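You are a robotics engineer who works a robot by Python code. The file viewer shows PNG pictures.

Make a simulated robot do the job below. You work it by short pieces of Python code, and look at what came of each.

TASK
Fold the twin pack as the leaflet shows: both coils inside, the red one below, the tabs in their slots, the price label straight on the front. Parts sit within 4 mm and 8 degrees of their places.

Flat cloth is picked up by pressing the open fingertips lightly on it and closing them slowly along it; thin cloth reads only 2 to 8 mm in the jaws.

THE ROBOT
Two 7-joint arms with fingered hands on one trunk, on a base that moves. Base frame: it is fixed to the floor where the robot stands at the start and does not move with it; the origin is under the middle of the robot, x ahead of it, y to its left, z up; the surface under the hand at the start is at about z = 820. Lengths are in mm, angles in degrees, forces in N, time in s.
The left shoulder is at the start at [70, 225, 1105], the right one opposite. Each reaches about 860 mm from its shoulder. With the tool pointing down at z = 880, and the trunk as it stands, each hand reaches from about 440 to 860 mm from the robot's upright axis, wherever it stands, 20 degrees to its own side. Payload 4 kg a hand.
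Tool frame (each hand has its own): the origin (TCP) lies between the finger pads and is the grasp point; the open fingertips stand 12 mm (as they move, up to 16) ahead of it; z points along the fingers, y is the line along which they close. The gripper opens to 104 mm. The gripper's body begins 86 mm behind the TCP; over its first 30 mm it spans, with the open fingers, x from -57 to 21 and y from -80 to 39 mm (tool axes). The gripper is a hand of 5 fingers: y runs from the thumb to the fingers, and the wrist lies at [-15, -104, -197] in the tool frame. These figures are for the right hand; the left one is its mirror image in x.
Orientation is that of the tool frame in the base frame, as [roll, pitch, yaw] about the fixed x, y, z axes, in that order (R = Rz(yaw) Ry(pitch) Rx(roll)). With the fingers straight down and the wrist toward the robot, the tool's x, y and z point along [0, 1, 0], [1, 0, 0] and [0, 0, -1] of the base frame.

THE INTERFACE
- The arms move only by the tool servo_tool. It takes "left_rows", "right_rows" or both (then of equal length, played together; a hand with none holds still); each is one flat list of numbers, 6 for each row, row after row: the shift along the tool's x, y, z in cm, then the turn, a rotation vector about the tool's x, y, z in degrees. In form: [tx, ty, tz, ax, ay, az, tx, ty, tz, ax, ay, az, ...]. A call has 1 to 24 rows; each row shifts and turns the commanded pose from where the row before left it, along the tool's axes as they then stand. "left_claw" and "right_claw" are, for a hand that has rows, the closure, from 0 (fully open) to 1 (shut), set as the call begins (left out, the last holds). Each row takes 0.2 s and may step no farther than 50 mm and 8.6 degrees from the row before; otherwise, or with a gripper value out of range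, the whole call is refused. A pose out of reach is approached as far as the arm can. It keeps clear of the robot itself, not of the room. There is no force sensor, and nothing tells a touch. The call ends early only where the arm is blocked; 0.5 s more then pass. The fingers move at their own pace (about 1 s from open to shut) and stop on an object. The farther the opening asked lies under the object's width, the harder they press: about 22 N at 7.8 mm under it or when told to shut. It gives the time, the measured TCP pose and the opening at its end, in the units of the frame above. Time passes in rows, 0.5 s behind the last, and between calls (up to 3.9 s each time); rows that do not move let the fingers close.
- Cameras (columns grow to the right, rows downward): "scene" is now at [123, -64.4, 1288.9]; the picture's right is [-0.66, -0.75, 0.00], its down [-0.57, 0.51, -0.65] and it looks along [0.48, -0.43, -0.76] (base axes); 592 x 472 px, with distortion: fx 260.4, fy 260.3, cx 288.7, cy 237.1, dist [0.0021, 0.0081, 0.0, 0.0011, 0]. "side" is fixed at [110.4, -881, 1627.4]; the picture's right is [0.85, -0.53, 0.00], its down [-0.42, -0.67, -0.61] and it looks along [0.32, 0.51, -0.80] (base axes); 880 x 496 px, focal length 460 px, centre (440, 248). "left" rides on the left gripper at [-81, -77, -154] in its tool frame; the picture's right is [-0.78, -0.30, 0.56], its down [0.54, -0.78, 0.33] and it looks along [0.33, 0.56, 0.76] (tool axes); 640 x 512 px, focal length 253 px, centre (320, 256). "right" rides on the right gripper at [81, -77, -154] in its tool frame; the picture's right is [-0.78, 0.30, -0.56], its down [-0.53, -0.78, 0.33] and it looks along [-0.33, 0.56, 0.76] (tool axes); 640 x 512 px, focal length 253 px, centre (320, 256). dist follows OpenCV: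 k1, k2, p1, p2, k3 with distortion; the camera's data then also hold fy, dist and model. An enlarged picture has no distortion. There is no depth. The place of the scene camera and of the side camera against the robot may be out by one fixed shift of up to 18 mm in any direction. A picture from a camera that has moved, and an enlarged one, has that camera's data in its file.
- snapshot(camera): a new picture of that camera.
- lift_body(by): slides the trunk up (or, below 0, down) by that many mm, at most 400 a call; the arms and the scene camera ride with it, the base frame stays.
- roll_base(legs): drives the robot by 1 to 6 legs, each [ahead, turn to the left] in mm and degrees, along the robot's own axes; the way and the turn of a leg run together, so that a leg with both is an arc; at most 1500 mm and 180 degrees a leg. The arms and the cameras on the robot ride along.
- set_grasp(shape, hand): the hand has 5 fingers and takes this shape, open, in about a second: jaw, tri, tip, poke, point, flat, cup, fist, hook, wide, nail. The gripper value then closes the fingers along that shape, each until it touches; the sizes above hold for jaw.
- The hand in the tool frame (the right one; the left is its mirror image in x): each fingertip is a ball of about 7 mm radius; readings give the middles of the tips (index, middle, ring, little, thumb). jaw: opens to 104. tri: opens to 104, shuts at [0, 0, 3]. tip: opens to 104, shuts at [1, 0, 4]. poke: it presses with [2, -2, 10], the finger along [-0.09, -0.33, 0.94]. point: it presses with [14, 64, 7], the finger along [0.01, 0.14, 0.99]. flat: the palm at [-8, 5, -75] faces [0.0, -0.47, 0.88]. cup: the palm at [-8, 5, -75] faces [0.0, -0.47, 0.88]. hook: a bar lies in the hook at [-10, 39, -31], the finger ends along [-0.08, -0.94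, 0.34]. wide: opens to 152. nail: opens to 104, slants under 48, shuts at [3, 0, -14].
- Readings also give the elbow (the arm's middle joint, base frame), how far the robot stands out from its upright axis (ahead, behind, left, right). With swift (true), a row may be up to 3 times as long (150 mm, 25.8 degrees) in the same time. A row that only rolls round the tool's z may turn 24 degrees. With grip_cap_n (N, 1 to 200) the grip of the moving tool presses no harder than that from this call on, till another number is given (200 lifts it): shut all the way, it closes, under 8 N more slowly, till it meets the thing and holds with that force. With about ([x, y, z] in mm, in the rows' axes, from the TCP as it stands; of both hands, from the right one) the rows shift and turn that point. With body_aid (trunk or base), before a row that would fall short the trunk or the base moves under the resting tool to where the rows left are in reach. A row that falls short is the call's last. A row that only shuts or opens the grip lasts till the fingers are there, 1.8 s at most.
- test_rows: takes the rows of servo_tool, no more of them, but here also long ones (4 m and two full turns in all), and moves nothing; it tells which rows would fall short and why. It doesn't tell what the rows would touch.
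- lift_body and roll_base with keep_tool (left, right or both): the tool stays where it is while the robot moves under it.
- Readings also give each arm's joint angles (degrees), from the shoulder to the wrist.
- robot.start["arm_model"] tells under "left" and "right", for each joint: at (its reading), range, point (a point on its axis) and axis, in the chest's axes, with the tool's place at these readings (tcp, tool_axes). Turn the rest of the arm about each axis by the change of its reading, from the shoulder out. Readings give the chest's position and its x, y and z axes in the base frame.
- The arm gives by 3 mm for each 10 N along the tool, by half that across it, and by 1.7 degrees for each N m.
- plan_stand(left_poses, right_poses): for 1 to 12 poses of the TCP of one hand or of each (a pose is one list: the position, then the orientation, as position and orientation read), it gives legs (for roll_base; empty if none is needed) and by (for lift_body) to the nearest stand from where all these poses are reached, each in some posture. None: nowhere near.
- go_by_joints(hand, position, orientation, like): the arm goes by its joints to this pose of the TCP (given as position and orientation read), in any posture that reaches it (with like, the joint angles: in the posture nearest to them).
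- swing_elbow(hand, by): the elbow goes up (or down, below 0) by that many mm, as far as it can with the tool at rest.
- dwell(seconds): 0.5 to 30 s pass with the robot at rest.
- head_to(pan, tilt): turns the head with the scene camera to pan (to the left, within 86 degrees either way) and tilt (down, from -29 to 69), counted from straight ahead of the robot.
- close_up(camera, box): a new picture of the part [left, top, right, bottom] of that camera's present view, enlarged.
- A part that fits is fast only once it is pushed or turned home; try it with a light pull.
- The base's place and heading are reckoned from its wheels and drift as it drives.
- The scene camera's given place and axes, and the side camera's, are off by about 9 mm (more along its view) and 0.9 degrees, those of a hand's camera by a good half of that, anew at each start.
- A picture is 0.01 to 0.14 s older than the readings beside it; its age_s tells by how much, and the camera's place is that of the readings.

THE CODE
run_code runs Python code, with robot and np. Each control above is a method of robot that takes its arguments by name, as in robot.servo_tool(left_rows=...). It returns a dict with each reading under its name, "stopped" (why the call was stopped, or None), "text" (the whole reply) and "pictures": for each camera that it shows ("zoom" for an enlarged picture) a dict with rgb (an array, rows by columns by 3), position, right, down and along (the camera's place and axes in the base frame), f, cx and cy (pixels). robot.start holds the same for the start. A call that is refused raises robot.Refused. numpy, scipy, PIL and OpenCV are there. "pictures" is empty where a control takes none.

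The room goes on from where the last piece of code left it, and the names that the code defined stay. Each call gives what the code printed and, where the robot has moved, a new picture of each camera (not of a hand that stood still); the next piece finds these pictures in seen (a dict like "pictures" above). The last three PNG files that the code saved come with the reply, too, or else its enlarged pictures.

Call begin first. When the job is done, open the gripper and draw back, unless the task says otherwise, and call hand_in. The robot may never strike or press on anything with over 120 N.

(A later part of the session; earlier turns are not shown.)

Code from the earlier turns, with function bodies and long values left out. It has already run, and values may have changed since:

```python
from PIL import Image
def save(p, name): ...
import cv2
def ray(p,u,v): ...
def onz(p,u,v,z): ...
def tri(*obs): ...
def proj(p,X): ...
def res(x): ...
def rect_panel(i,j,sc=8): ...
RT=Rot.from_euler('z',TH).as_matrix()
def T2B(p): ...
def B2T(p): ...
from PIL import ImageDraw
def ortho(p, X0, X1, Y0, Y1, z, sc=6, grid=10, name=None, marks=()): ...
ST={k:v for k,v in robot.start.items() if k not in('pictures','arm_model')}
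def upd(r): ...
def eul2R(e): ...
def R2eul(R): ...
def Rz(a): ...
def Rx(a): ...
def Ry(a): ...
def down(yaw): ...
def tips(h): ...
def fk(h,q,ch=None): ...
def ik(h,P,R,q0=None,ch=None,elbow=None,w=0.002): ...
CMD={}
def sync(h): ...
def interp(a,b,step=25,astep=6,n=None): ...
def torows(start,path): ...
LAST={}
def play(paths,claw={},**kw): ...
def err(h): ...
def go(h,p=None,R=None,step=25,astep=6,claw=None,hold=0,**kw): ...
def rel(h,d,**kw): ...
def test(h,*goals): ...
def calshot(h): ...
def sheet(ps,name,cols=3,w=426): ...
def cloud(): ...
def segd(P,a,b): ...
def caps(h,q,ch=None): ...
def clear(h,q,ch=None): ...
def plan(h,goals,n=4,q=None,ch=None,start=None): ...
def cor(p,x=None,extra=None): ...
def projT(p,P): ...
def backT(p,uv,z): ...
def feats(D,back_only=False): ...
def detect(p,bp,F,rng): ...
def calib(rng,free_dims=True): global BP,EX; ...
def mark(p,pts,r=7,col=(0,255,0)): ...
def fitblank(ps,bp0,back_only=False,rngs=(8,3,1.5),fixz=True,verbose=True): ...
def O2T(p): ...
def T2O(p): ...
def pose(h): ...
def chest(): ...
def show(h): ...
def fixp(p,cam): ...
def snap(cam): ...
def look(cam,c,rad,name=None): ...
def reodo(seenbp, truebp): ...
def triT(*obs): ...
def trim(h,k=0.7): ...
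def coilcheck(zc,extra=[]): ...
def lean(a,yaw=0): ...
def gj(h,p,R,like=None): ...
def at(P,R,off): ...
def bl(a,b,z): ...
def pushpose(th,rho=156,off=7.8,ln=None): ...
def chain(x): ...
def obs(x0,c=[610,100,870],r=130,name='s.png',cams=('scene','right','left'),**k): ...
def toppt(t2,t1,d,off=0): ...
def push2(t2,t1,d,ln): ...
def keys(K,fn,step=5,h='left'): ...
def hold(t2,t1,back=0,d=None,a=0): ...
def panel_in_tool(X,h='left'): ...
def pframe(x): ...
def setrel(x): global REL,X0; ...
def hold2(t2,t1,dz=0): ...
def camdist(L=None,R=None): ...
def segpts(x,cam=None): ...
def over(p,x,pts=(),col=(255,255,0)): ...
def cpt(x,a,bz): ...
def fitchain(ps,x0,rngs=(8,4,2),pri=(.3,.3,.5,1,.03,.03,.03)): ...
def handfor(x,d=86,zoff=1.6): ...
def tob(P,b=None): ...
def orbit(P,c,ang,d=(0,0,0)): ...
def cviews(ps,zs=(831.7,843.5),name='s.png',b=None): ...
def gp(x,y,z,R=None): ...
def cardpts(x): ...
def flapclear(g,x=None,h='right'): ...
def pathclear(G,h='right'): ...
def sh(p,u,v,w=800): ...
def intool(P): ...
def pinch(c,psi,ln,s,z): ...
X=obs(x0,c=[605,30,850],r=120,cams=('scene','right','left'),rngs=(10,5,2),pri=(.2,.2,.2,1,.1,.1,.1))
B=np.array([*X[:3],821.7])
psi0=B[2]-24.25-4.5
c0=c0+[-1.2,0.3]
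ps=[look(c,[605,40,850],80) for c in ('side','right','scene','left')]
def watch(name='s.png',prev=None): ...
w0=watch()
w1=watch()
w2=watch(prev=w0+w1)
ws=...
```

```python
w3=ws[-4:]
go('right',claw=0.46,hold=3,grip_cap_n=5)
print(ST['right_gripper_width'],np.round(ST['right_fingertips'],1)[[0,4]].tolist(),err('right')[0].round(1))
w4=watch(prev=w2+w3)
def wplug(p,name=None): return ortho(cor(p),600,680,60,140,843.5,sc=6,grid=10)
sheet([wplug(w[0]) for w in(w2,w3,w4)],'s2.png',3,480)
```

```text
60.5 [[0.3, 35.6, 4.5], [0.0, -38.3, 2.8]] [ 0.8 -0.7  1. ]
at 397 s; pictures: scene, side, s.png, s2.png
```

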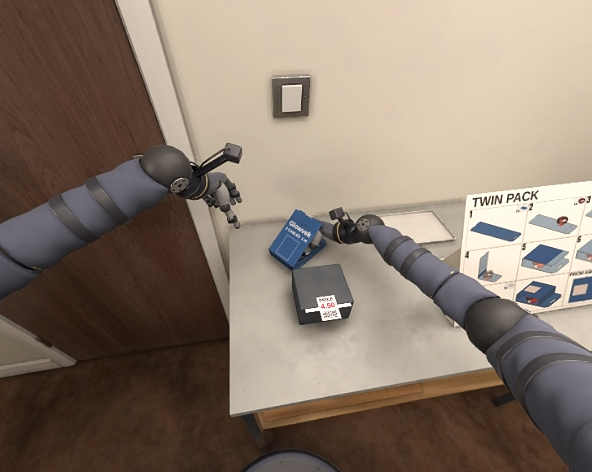

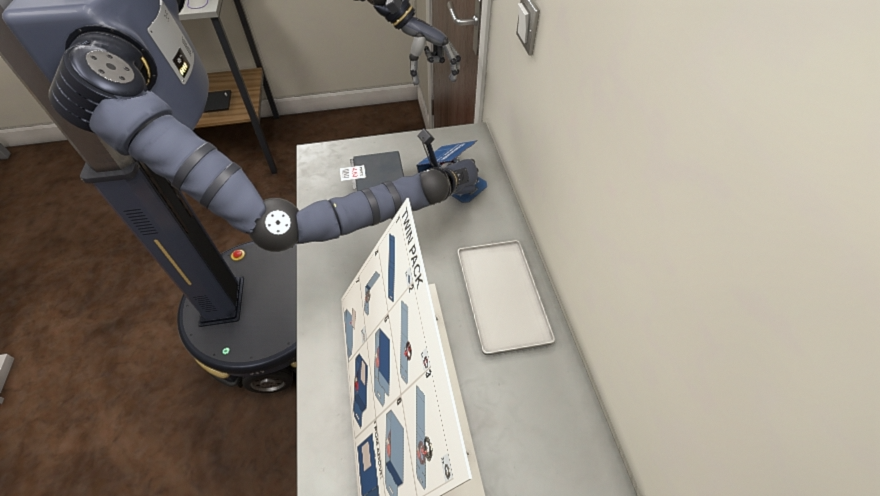

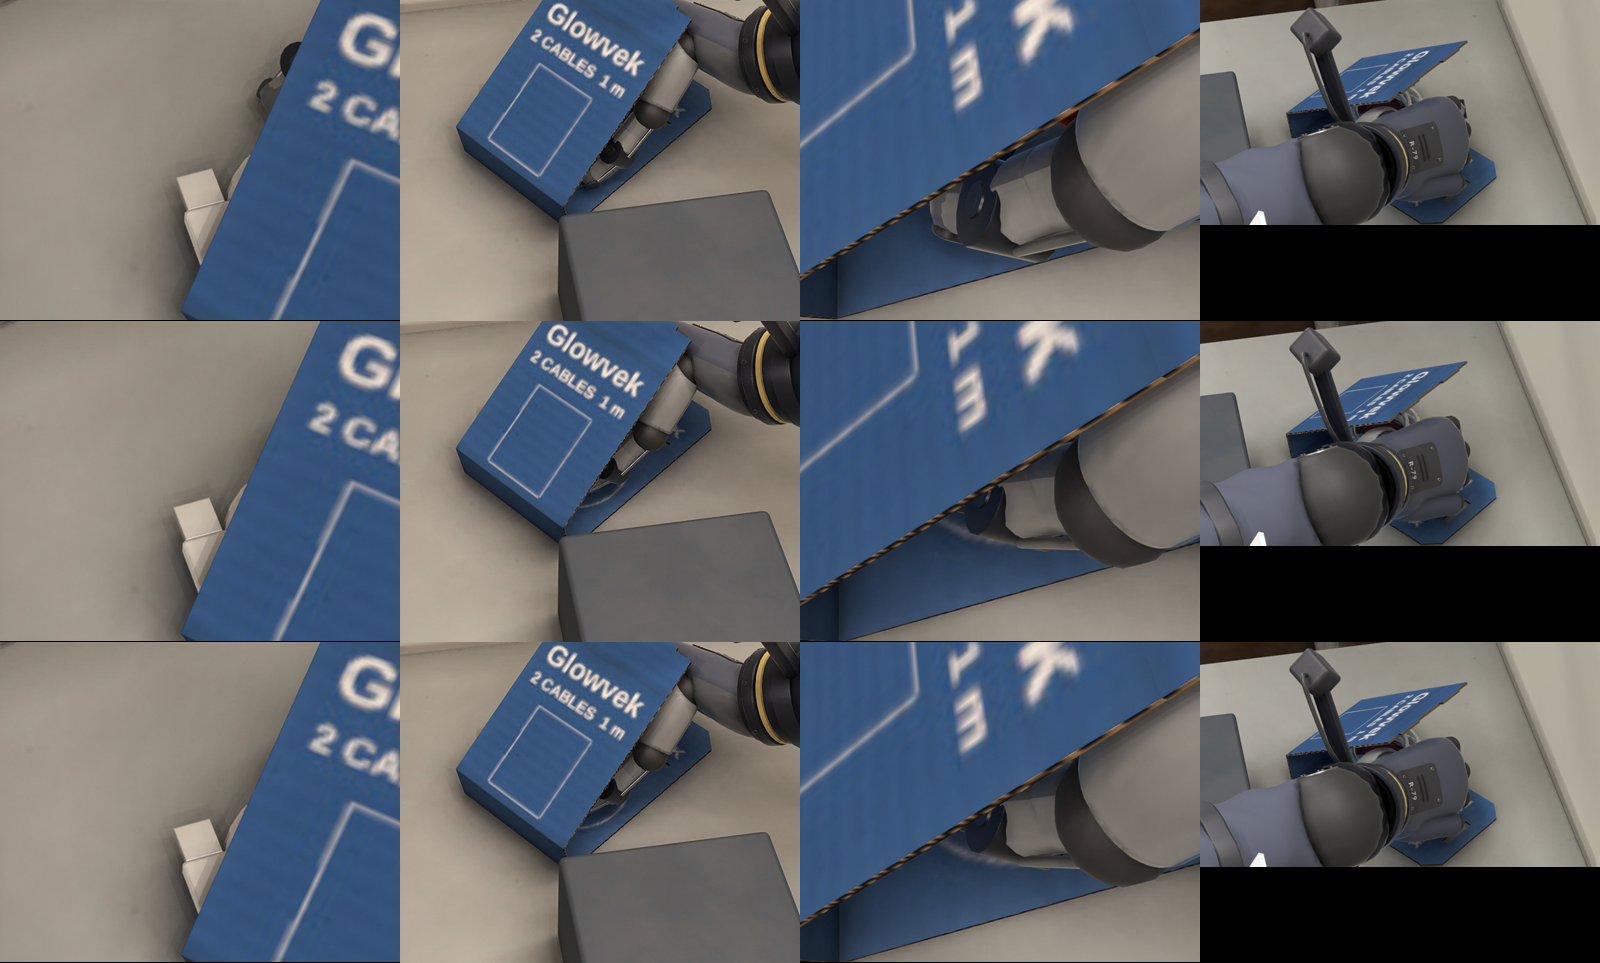

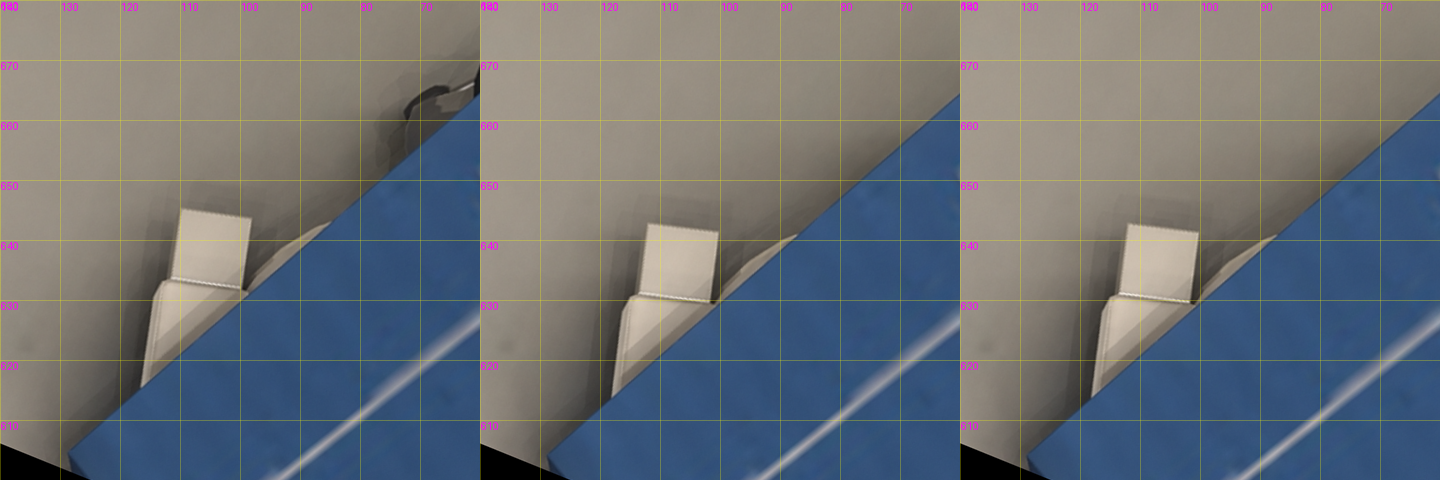

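```python
Pg=CMD['right'];cnow=np.array([610.4,69.1]);c1=bl(0,-.8,0)[:2];dv=c1-cnow;print(dv)
def carry(t,dz): return orbit(Pg,cnow,-5.7*t,[*(dv*t),dz])
go('right',*carry(0,3),step=1,hold=1)
w5=watch()
play({'right':[carry(t,3) for t in np.linspace(.06,.35,6)]})
print(ST['right_gripper_width'],err('right')[0].round(1))
w6=watch(prev=w4+w5)
sheet([wplug(w[0]) for w in(w4,w5,w6)],'s2.png',3,480)
```

```text
[ -8.  -15.6]
60.5 [-0.1 -0.8 -0.5]
at 399 s; pictures: scene, right, side, s.png, s2.png
```

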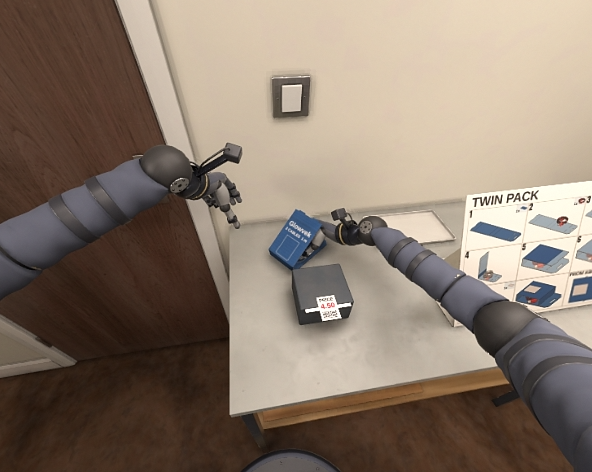

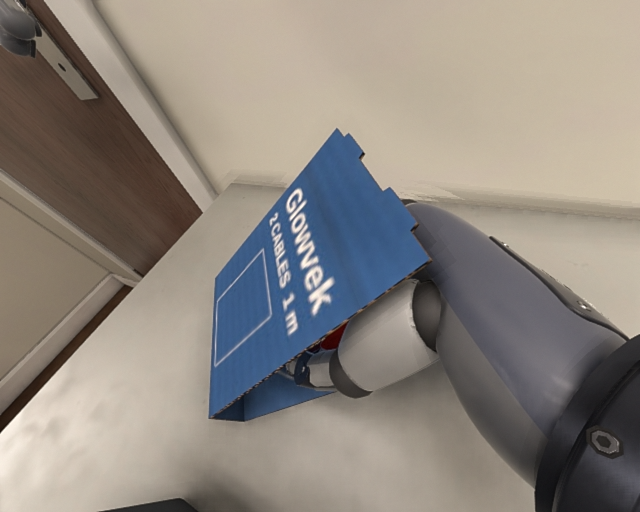

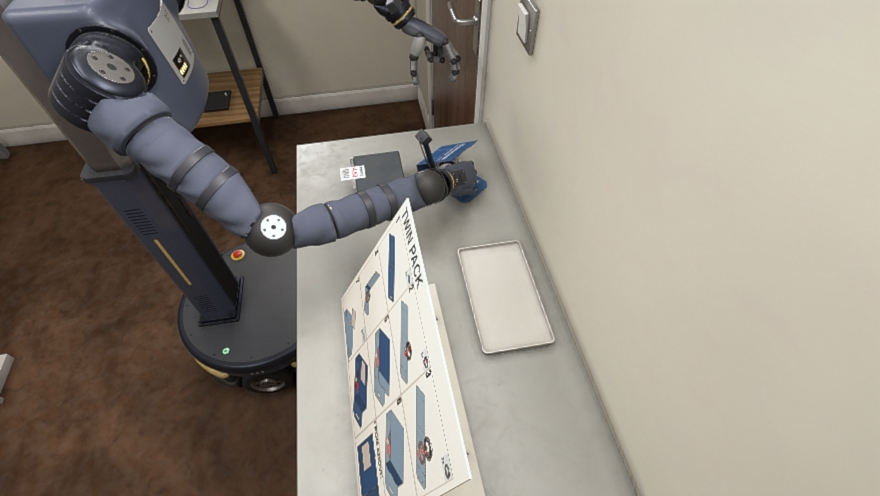

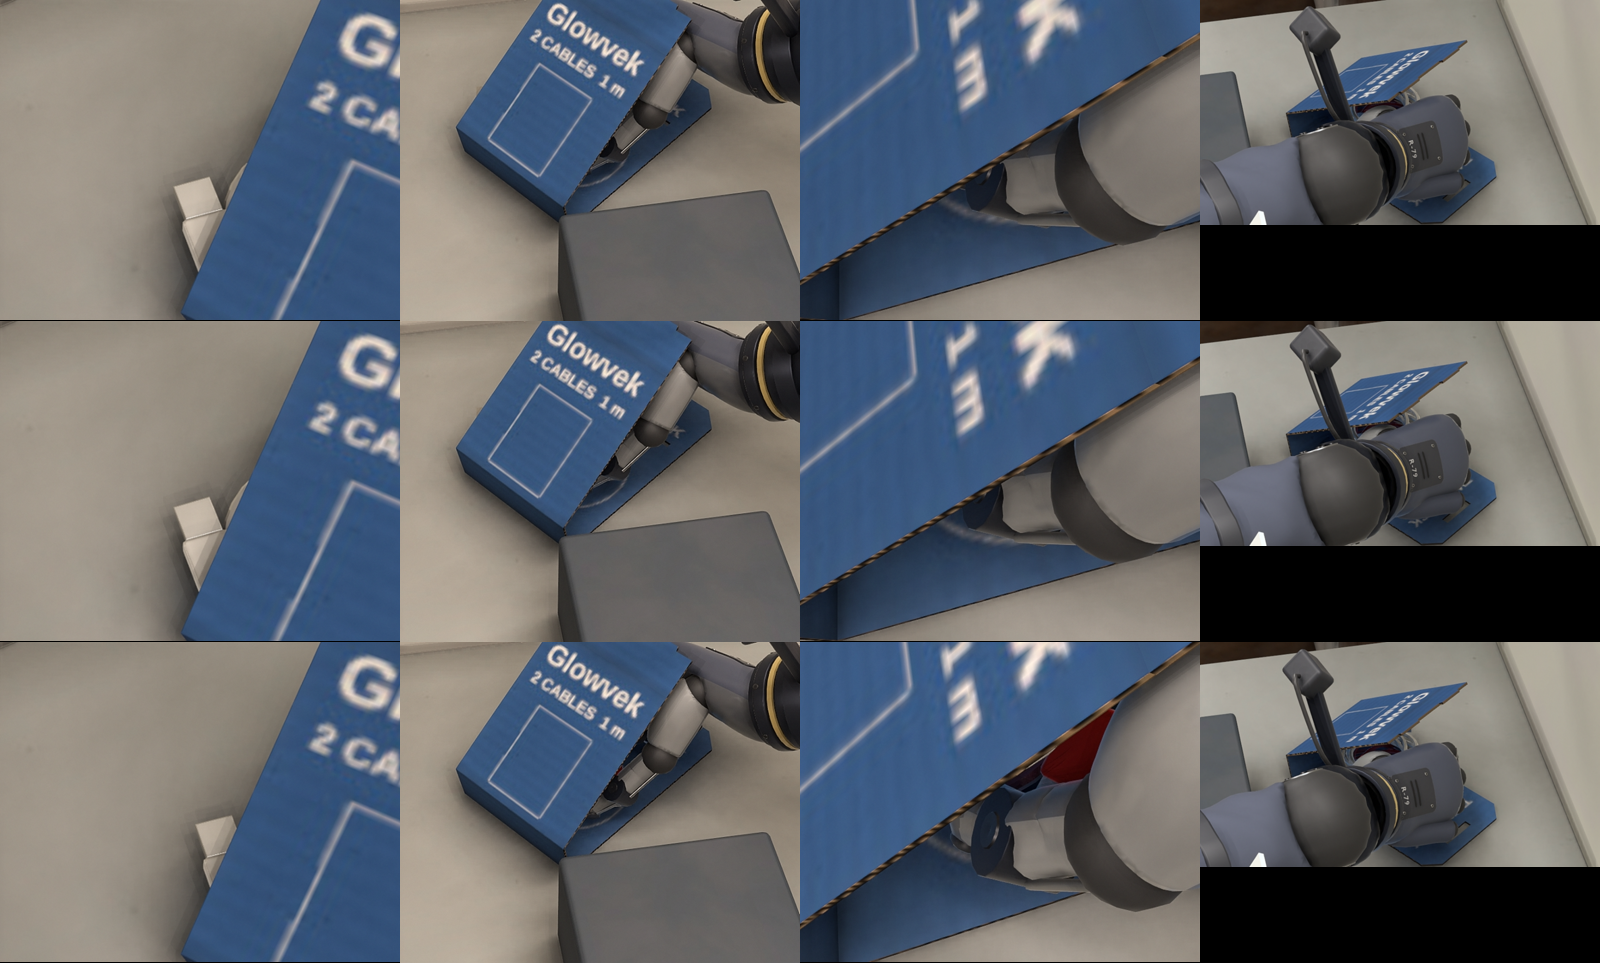

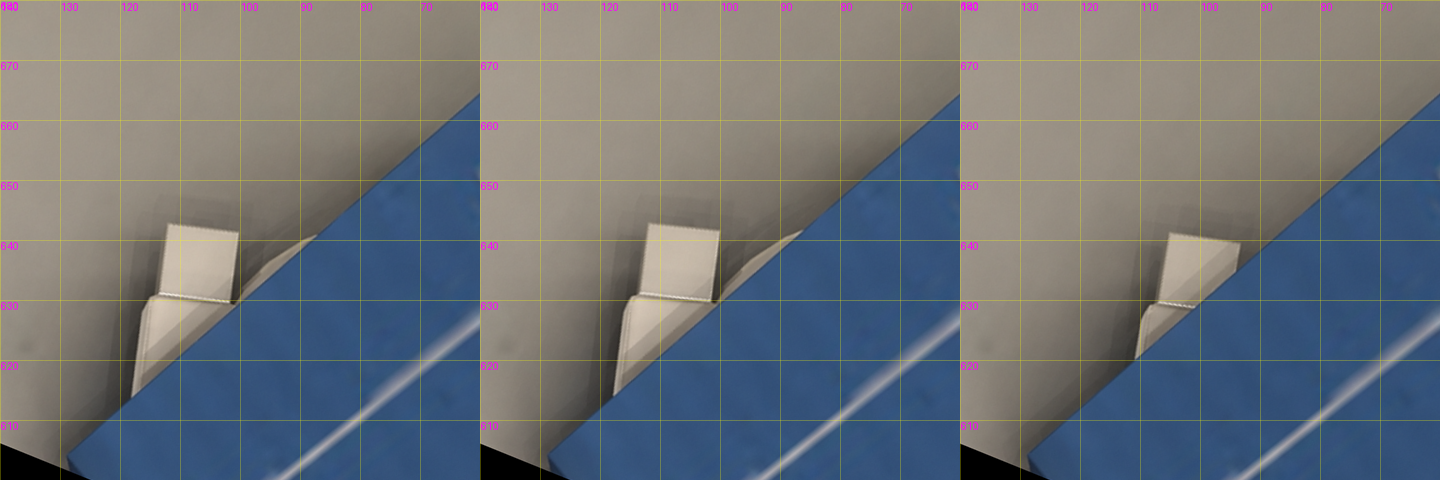

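```python
play({'right':[carry(t,3) for t in np.linspace(.4,1,13)]+[carry(1,3)]})
print(ST['right_gripper_width'],err('right')[0].round(1),clear('right',ST['right_joint angles']))
w7=watch(prev=w6)
ps=[look(c,[600,45,835],70) for c in ('side','right','scene','left')]
sheet(ps,'s2.png',2,800)
```

```text
60.5 [ 0.5 -1.3  2. ] {'leaflet': (46, 'fore'), 'disp': (24, 'wrist'), 'table': (24, 'palm'), 'wall': (118, 'palm'), 'stand': (130, 'fore')}
at 402 s; pictures: scene, right, side, s.png, s2.png
```

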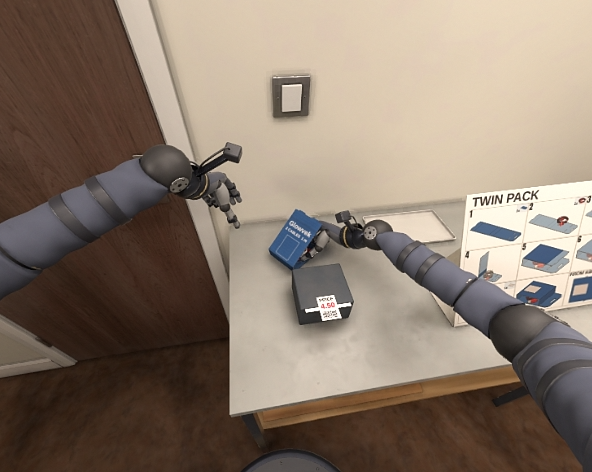

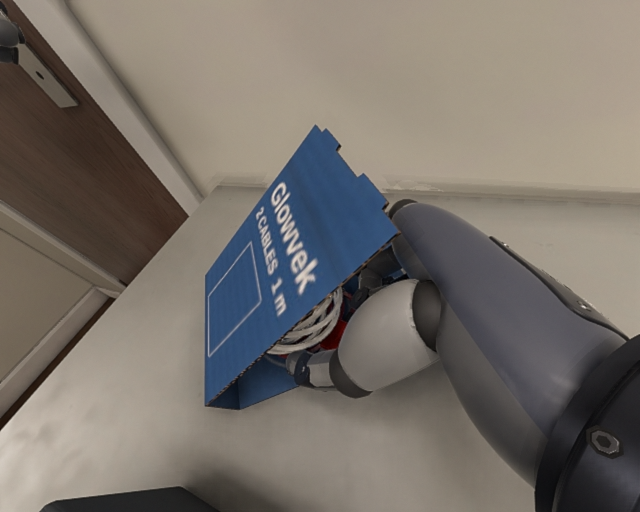

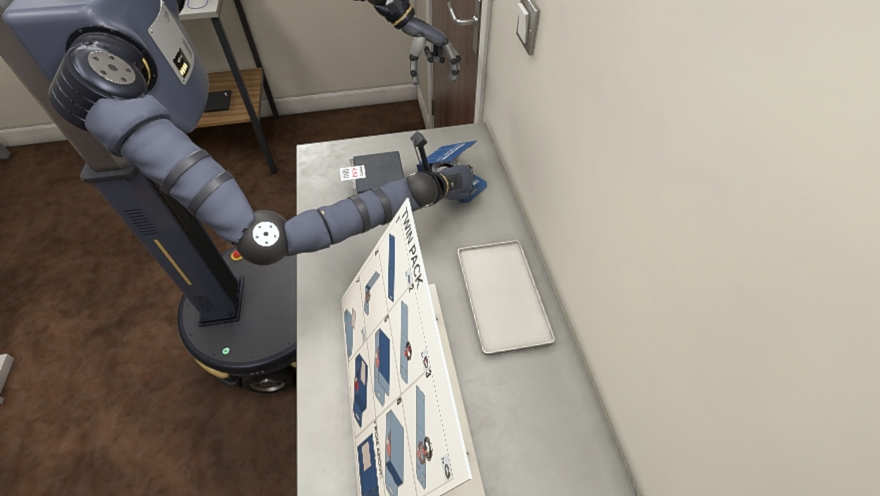

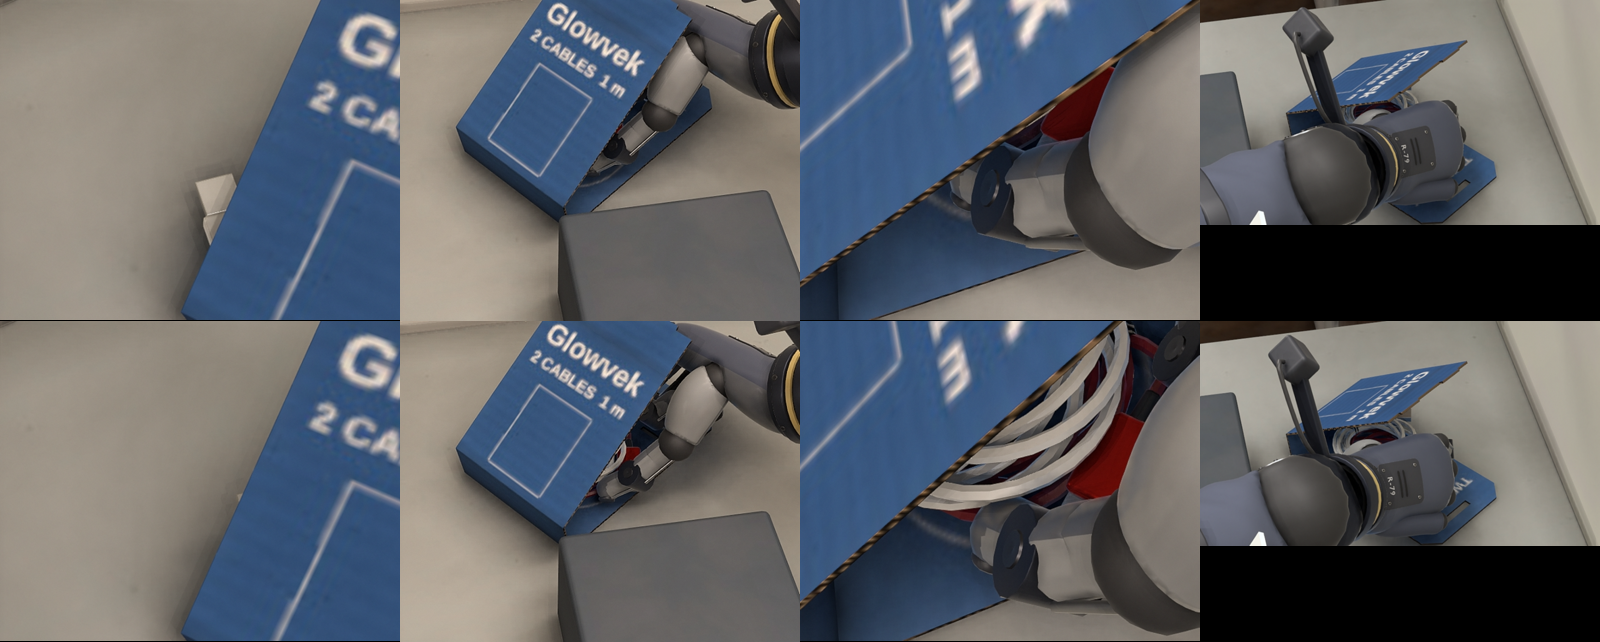

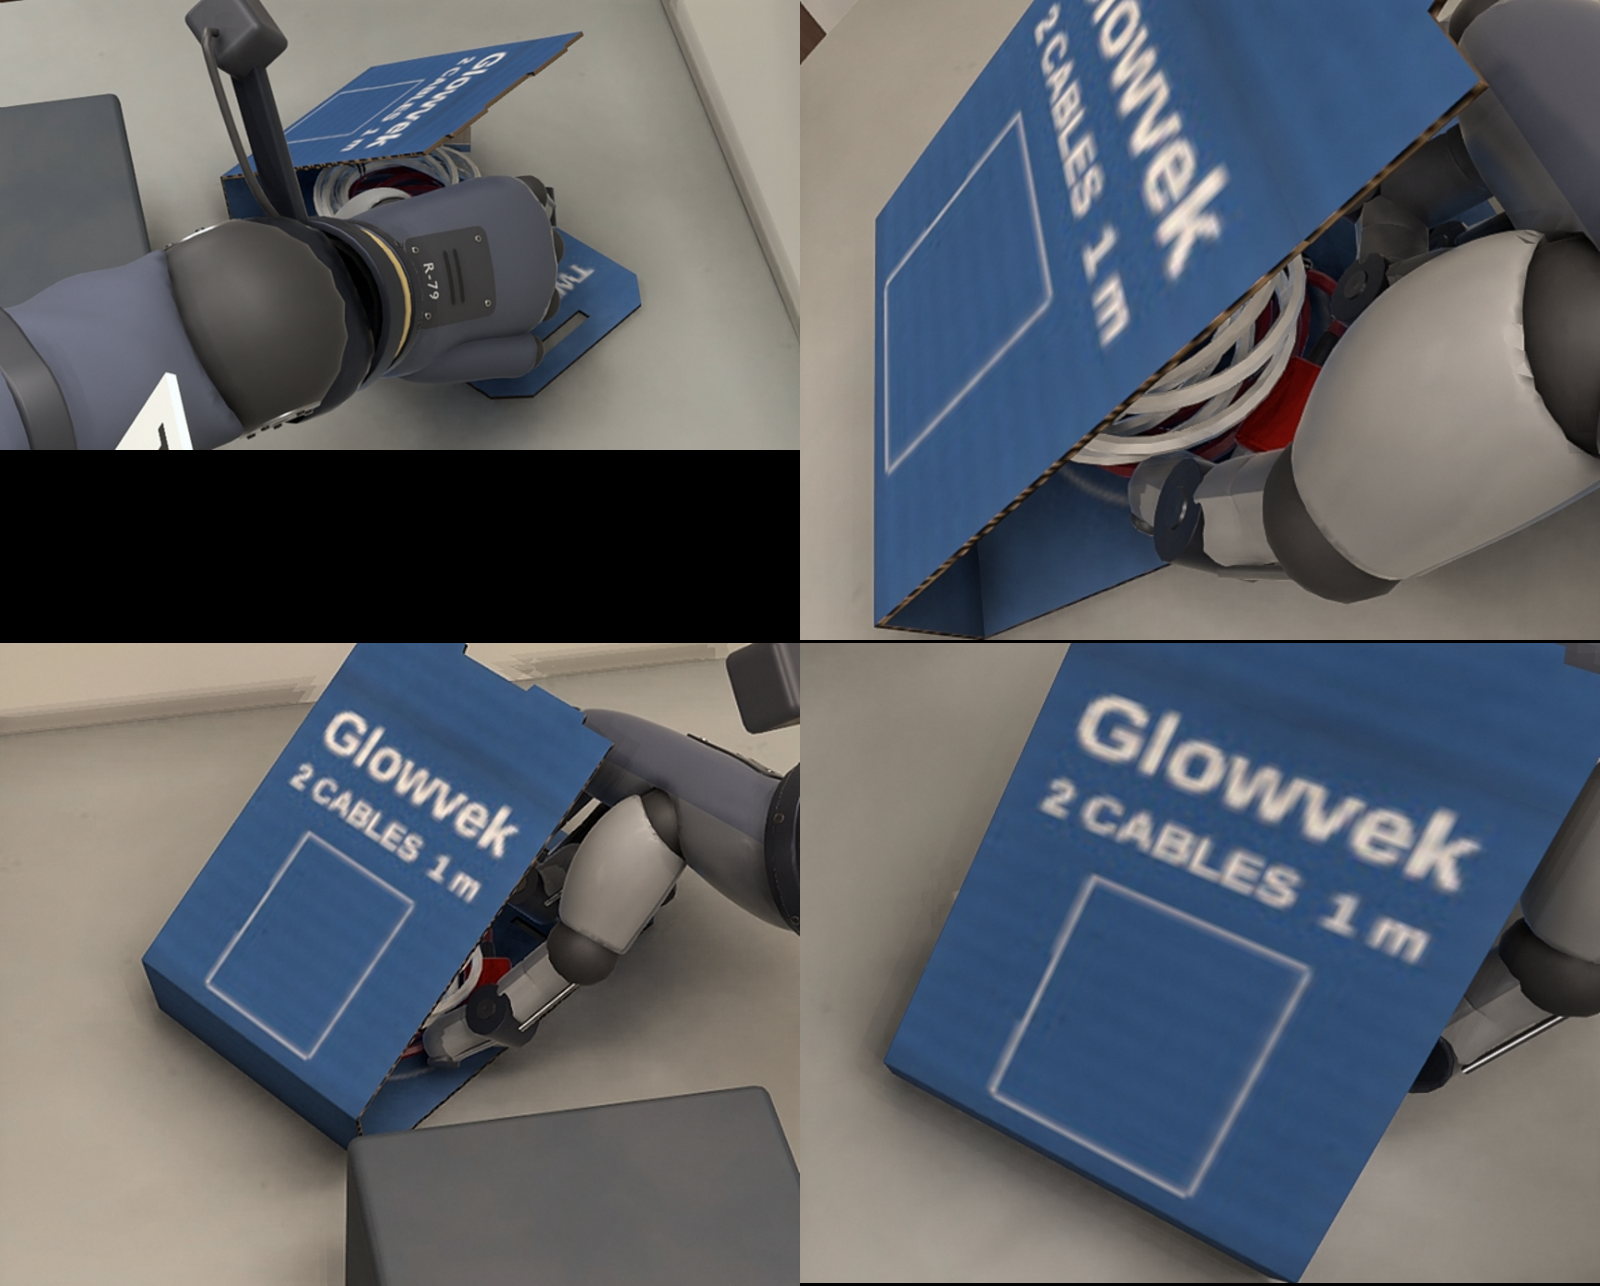

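```python
go('right',*carry(1,-.8),step=1,hold=2)
print(err('right')[0].round(1))
for c in (0.33,0.18,0.0):
    go('right',claw=c,hold=3);print(ST['right_gripper_width'],np.round(ST['right_fingertips'],1)[[0,4]].tolist())
psi1=psi0-5.7
G=[pinch(c1,psi1,-48,22,833),pinch(c1+[5,0],psi1+3,-46,50,845),pinch(c1+[12,0],psi1+6,-35,78,856)]
plan('right',G);pathclear(G)
for g in G: go('right',*g,step=6,astep=3)
ps=[look(c,[600,45,835],70) for c in ('side','right','scene','left')]
sheet(ps,'s2.png',2,800)
```

```text
[ 2.  -1.   2.9]
64.5 [[1.0, 36.7, 3.8], [0.9, -39.5, 3.1]]
86.3 [[-0.2, 50.3, 3.8], [1.1, -51.3, 2.7]]
97.0 [[0.0, 57.3, 3.0], [1.4, -59.9, 1.4]]
[ 43.  34. -51.  69.  91. -34.  14.] e 0.0 elb [ 217. -234. 1005.] {'leaflet': (41, 'fore'), 'disp': (23, 'wrist'), 'table': (21, 'palm'), 'wall': (118, 'palm'), 'stand': (127, 'fore')}
[ 45.  35. -49.  65.  96. -41.   6.] e 0.0 elb [ 225. -237. 1016.] {'leaflet': (23, 'fore'), 'disp': (36, 'wrist'), 'table': (27, 'palm'), 'wall': (105, 'palm'), 'stand': (128, 'fore')}
[ 52.  36. -53.  64.  88. -45.   8.] e 0.0 elb [ 242. -242. 1042.] {'leaflet': (19, 'fore'), 'disp': (68, 'wrist'), 'table': (44, 'palm'), 'wall': (90, 'palm'), 'stand': (139, 'fore')}
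[11.9 70. ] [16.6 74. ] [23.6 86. ]
at 420 s; pictures: scene, right, side, s2.png
```

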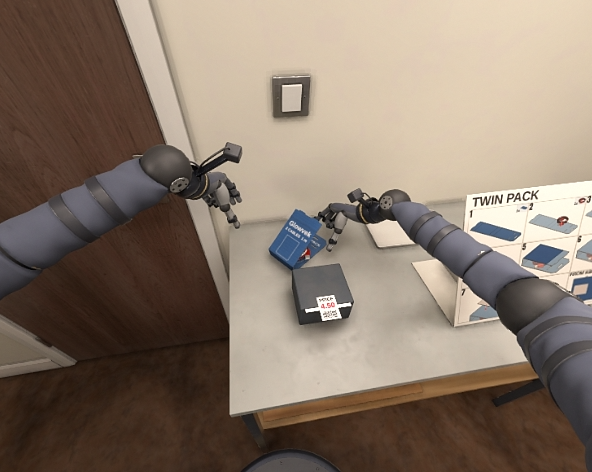

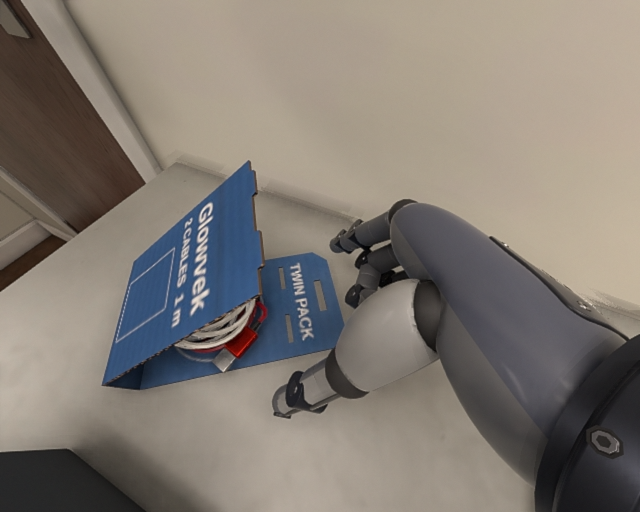

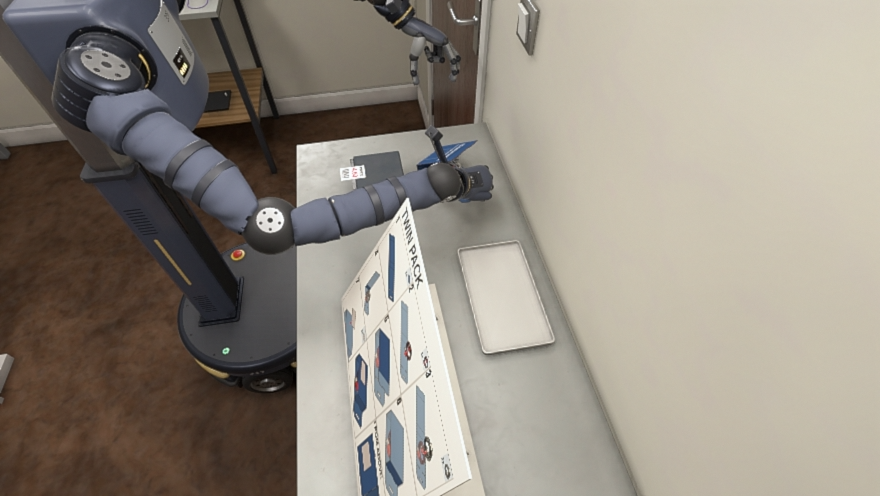

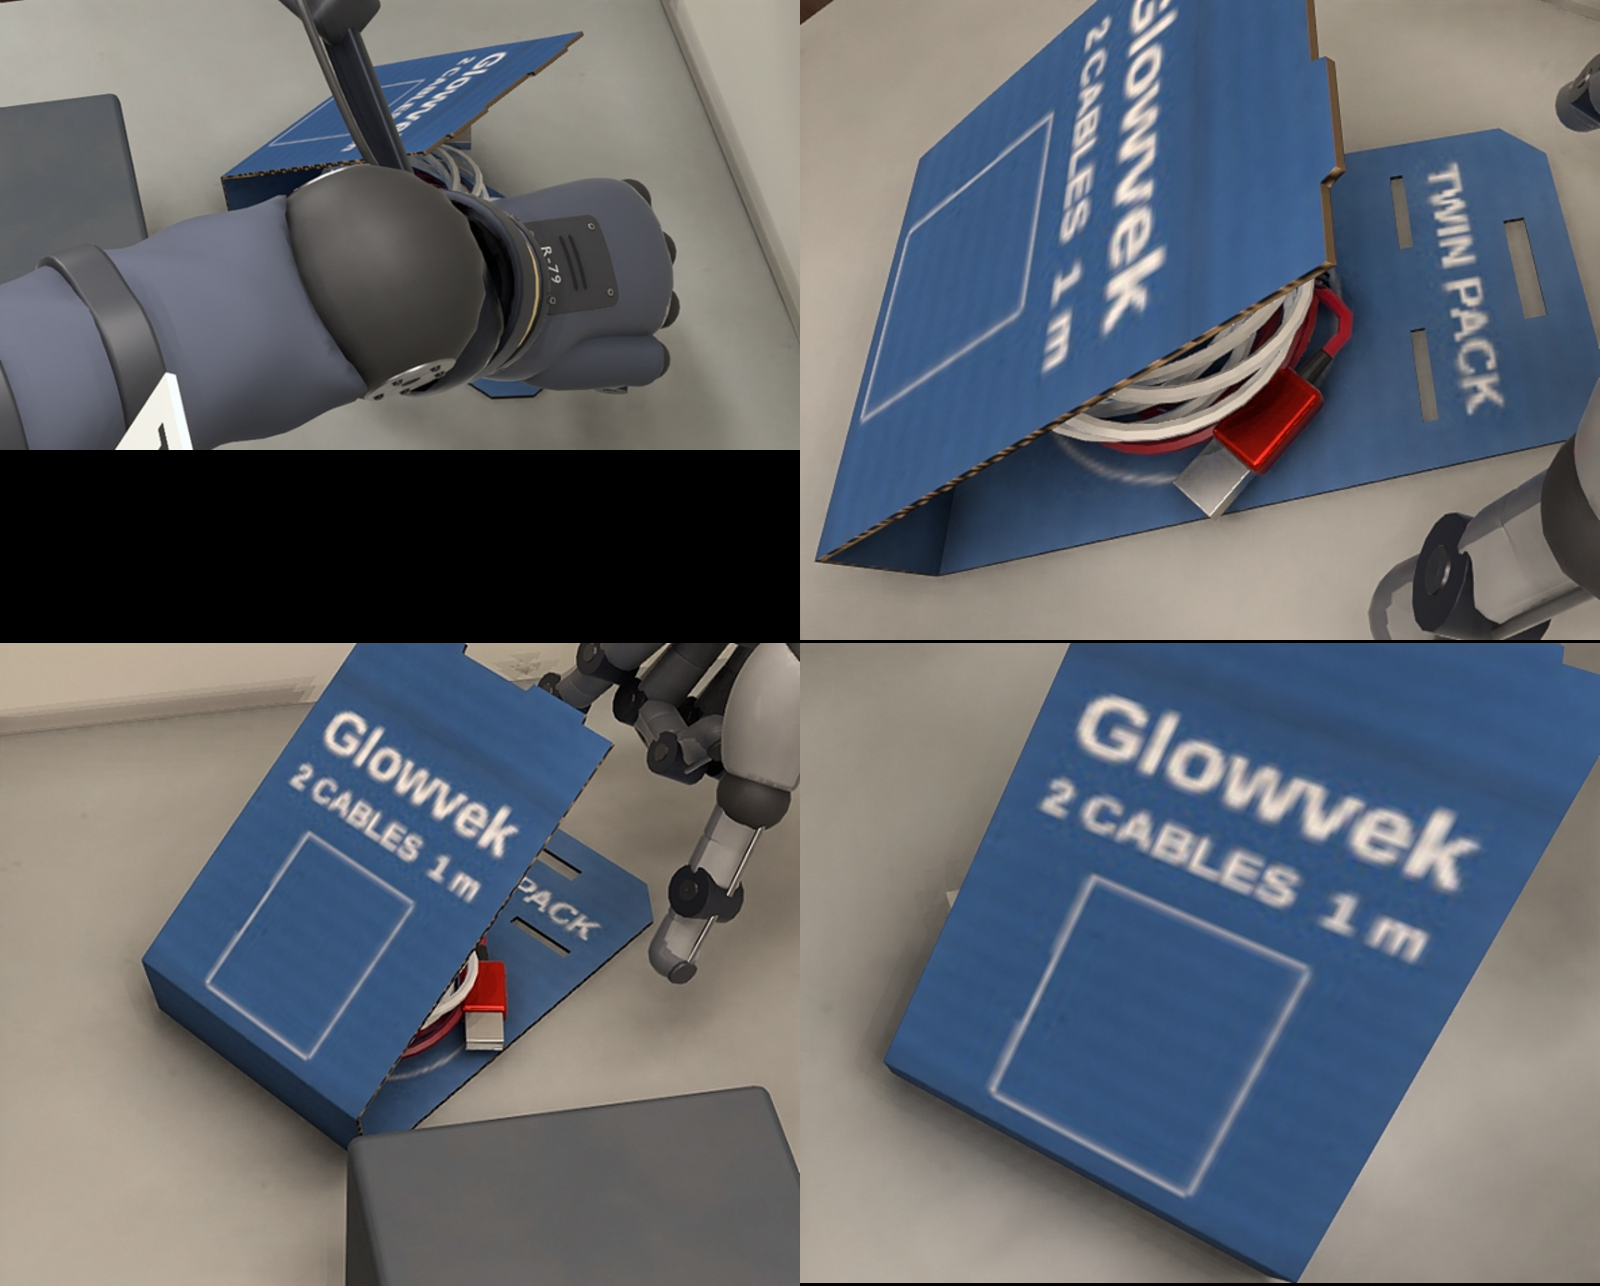

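```python
def bview(p,z,b,sc=5,ext=(-70,70,-70,60),marks=True):
    a0,a1,b0,b1=ext;W=int((b1-b0)*sc);H=int((a1-a0)*sc);q=cor(p)
    bb,aa=np.meshgrid(b1-np.arange(W)/sc,a1-np.arange(H)/sc)
    xy=np.stack([aa,bb],-1)@Rz(b[2])[:2,:2].T+b[:2]
    P=np.concatenate([xy,np.full_like(aa,z)[...,None]],-1)@RT.T
    d=P-q['position'];zz=d@q['along'];u=(q['cx']+q['f']*(d@q['right'])/zz).astype(np.float32);v=(q['cy']+q.get('fy',q['f'])*(d@q['down'])/zz).astype(np.float32)
    im=Image.fromarray(cv2.remap(np.ascontiguousarray(q['rgb']).astype(np.uint8),u,v,cv2.INTER_CUBIC));dr=ImageDraw.Draw(im,'RGBA')
    for a in range(int(np.ceil(a0/10))*10,int(a1)+1,10): dr.line([(0,(a1-a)*sc),(W,(a1-a)*sc)],fill=(255,255,0,60));dr.text((1,(a1-a)*sc),str(a),fill=(255,0,255,255))
    for y in range(int(np.ceil(b0/10))*10,int(b1)+1,10): dr.line([((b1-y)*sc,0),((b1-y)*sc,H)],fill=(255,255,0,60));dr.text(((b1-y)*sc+1,1),str(y),fill=(255,0,255,255))
    if marks:
        for a,y,r in((0,-.8,35),(-52,-8.2,.7),(52,6.1,.7)):
            x_,y_=(b1-y)*sc,(a1-a)*sc;dr.ellipse([x_-r*sc,y_-r*sc,x_+r*sc,y_+r*sc],outline=(0,255,0,255))
    return im
pr1=look('right',[610,35,830],85)
G=[((600,-65,890),Rz(6)@lean(-18)),((530,-105,935),lean(-4)),((470,-122,925),lean(-5))]
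plan('right',G);pathclear(G)
for g in G: go('right',*g,step=18,astep=4)
ps=[look(c,[610,35,830],85) for c in ('side','right')]+[pr1]
bs=[fitblank([p],B,back_only=True,rngs=(4,2,1.5)) for p in ps]
sheet([bview(p,z,b,sc=4) for z in(831.7,843.5) for p,b in zip(ps,bs)],'s.png',3,520)
```

```text
[ 55.  45. -58.  82.  65. -51.  29.] e 0.0 elb [ 223. -283. 1072.] {'leaflet': (20, 'fore'), 'disp': (95, 'wrist'), 'table': (75, 'palm'), 'wall': (97, 'palm'), 'stand': (169, 'wrist')}
[ 56.  57. -59. 106.  50. -67.  47.] e 0.0 elb [ 183. -326. 1103.] {'leaflet': (42, 'fore'), 'disp': (111, 'palm'), 'table': (124, 'palm'), 'wall': (140, 'palm'), 'stand': (195, 'palm')}
[ 50.  68. -59. 117.  50. -62.  52.] e 0.0 elb [ 130. -357. 1120.] {'leaflet': (76, 'wrist'), 'disp': (117, 'palm'), 'table': (153, 'palm'), 'wall': (210, 'palm'), 'stand': (186, 'palm')}
[ 27.1 101. ] [ 44.9 141. ] [ 77.9 200. ] 
blank [602.45, 53.58, 37.14, 821.7] n [87] rms 0.19
blank [599.77, 53.0, 37.18, 821.7] n [78] rms 0.21
blank [599.96, 53.89, 36.91, 821.7] n [79] rms 0.53
at 429 s; pictures: scene, right, side, s.png
```

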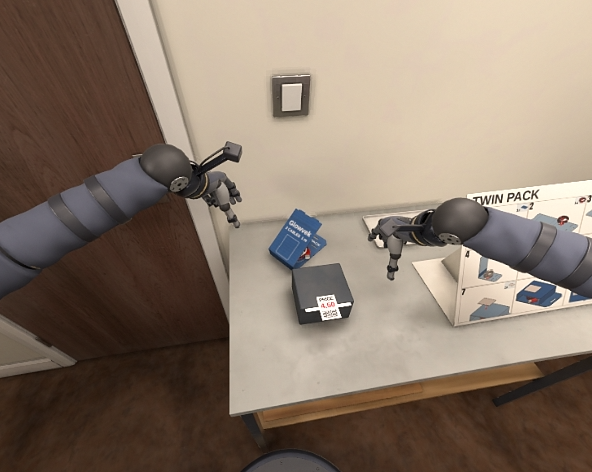

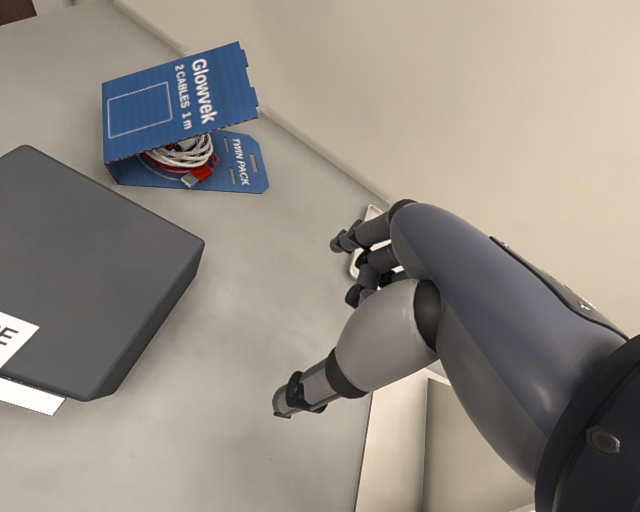

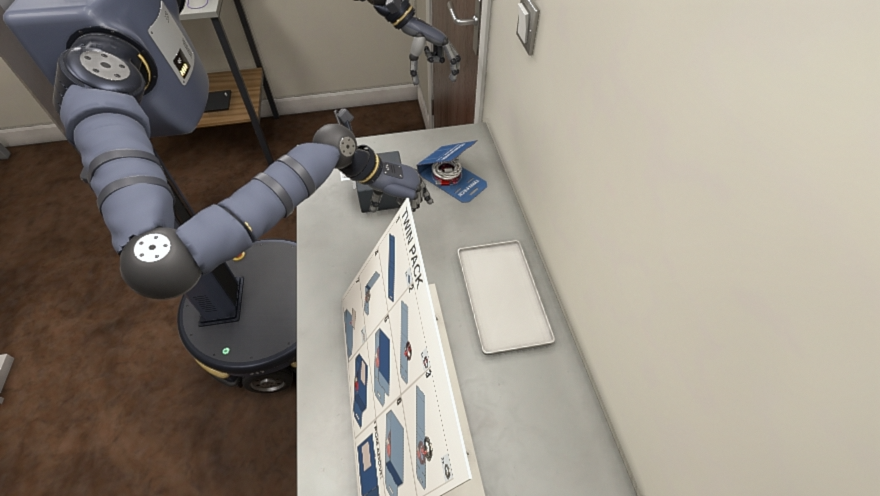

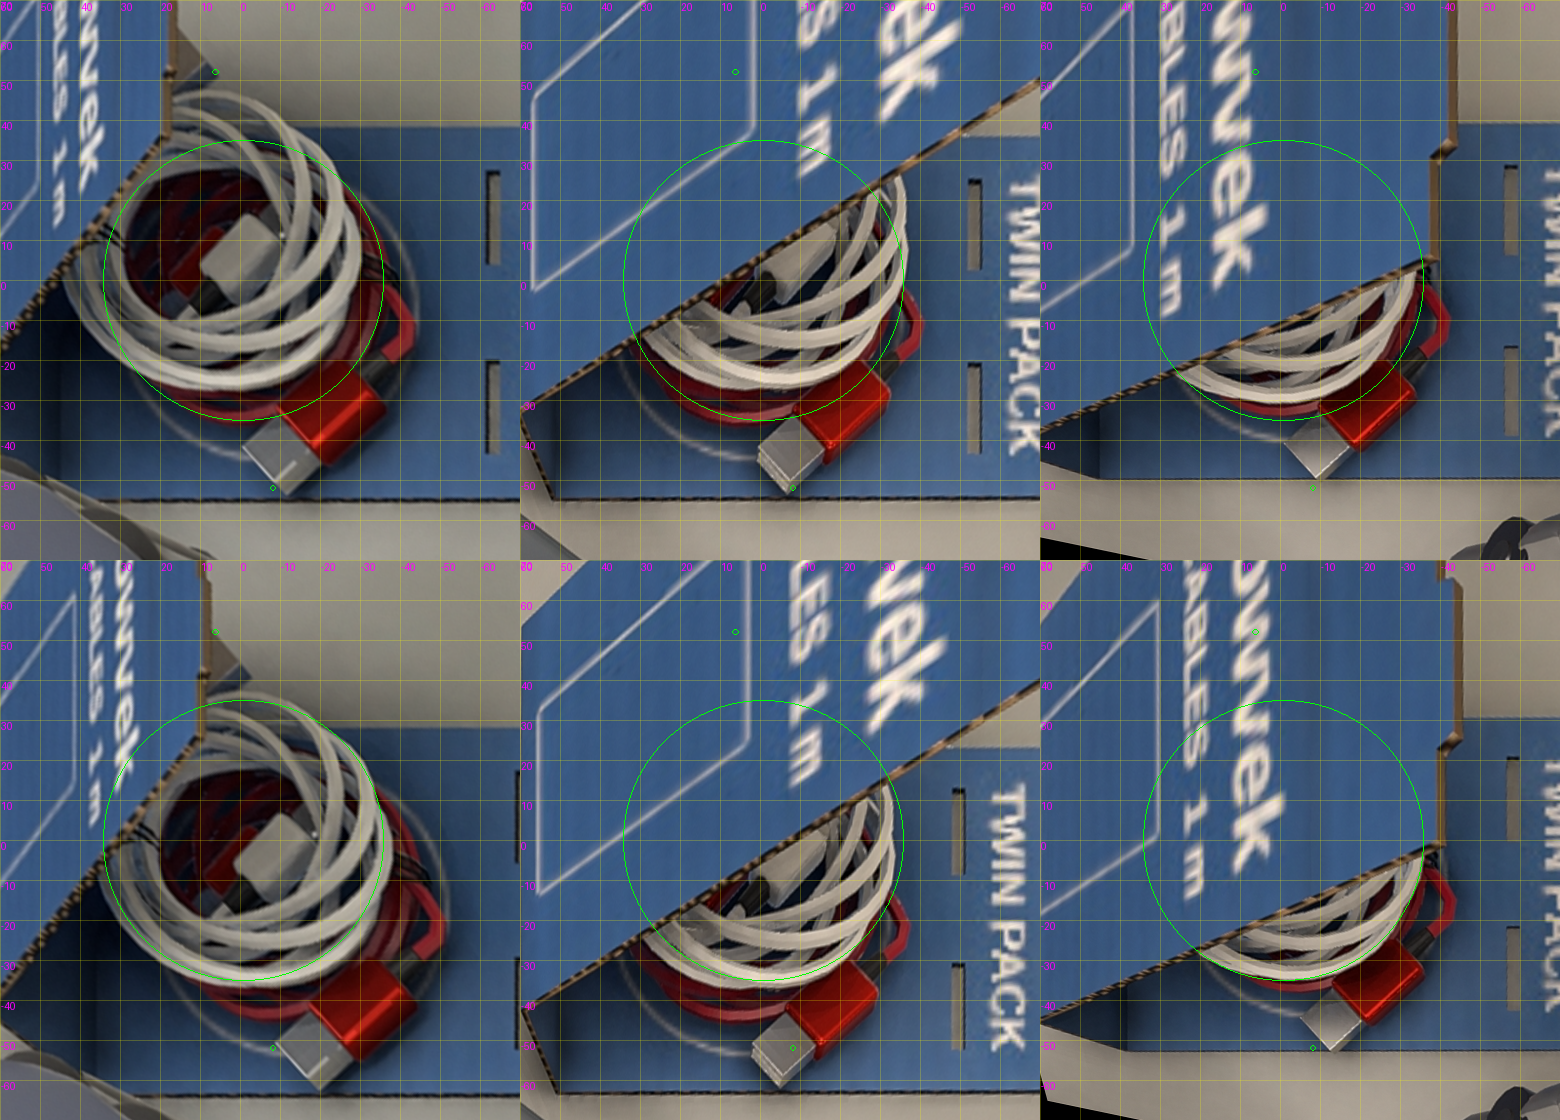

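```python
X=obs(X,c=[605,40,850],r=120,cams=('scene','right','left'),rngs=(6,3,2),pri=(.2,.2,.2,1,.1,.1,.1),name='s2.png')
pl=LAST['ps'][2];bb=np.r_[X[:2]+pl['dd'][:2],X[2]]
pl2=look('left',bl(52,6,843),28)
sheet([bview(pl2,843.5+pl['dd'][2],bb,sc=10,ext=(25,70,-20,30)),bview(look('side',bl(30,6,843),30),843.5,bs[0],sc=10,ext=(25,70,-20,30))],'s.png',2,500)
```

```text
chain [601.4, 53.3, 37.0, -0.2, 78.7, 65.8, 0.4, 0.0] n [100, 117, 90] rms 0.39 cam [0.3, -0.1, -0.1, -0.7, 0.0, -1.2, 0.4, 0.1, 0.6]
at 433 s; pictures: s2.png, s.png
```

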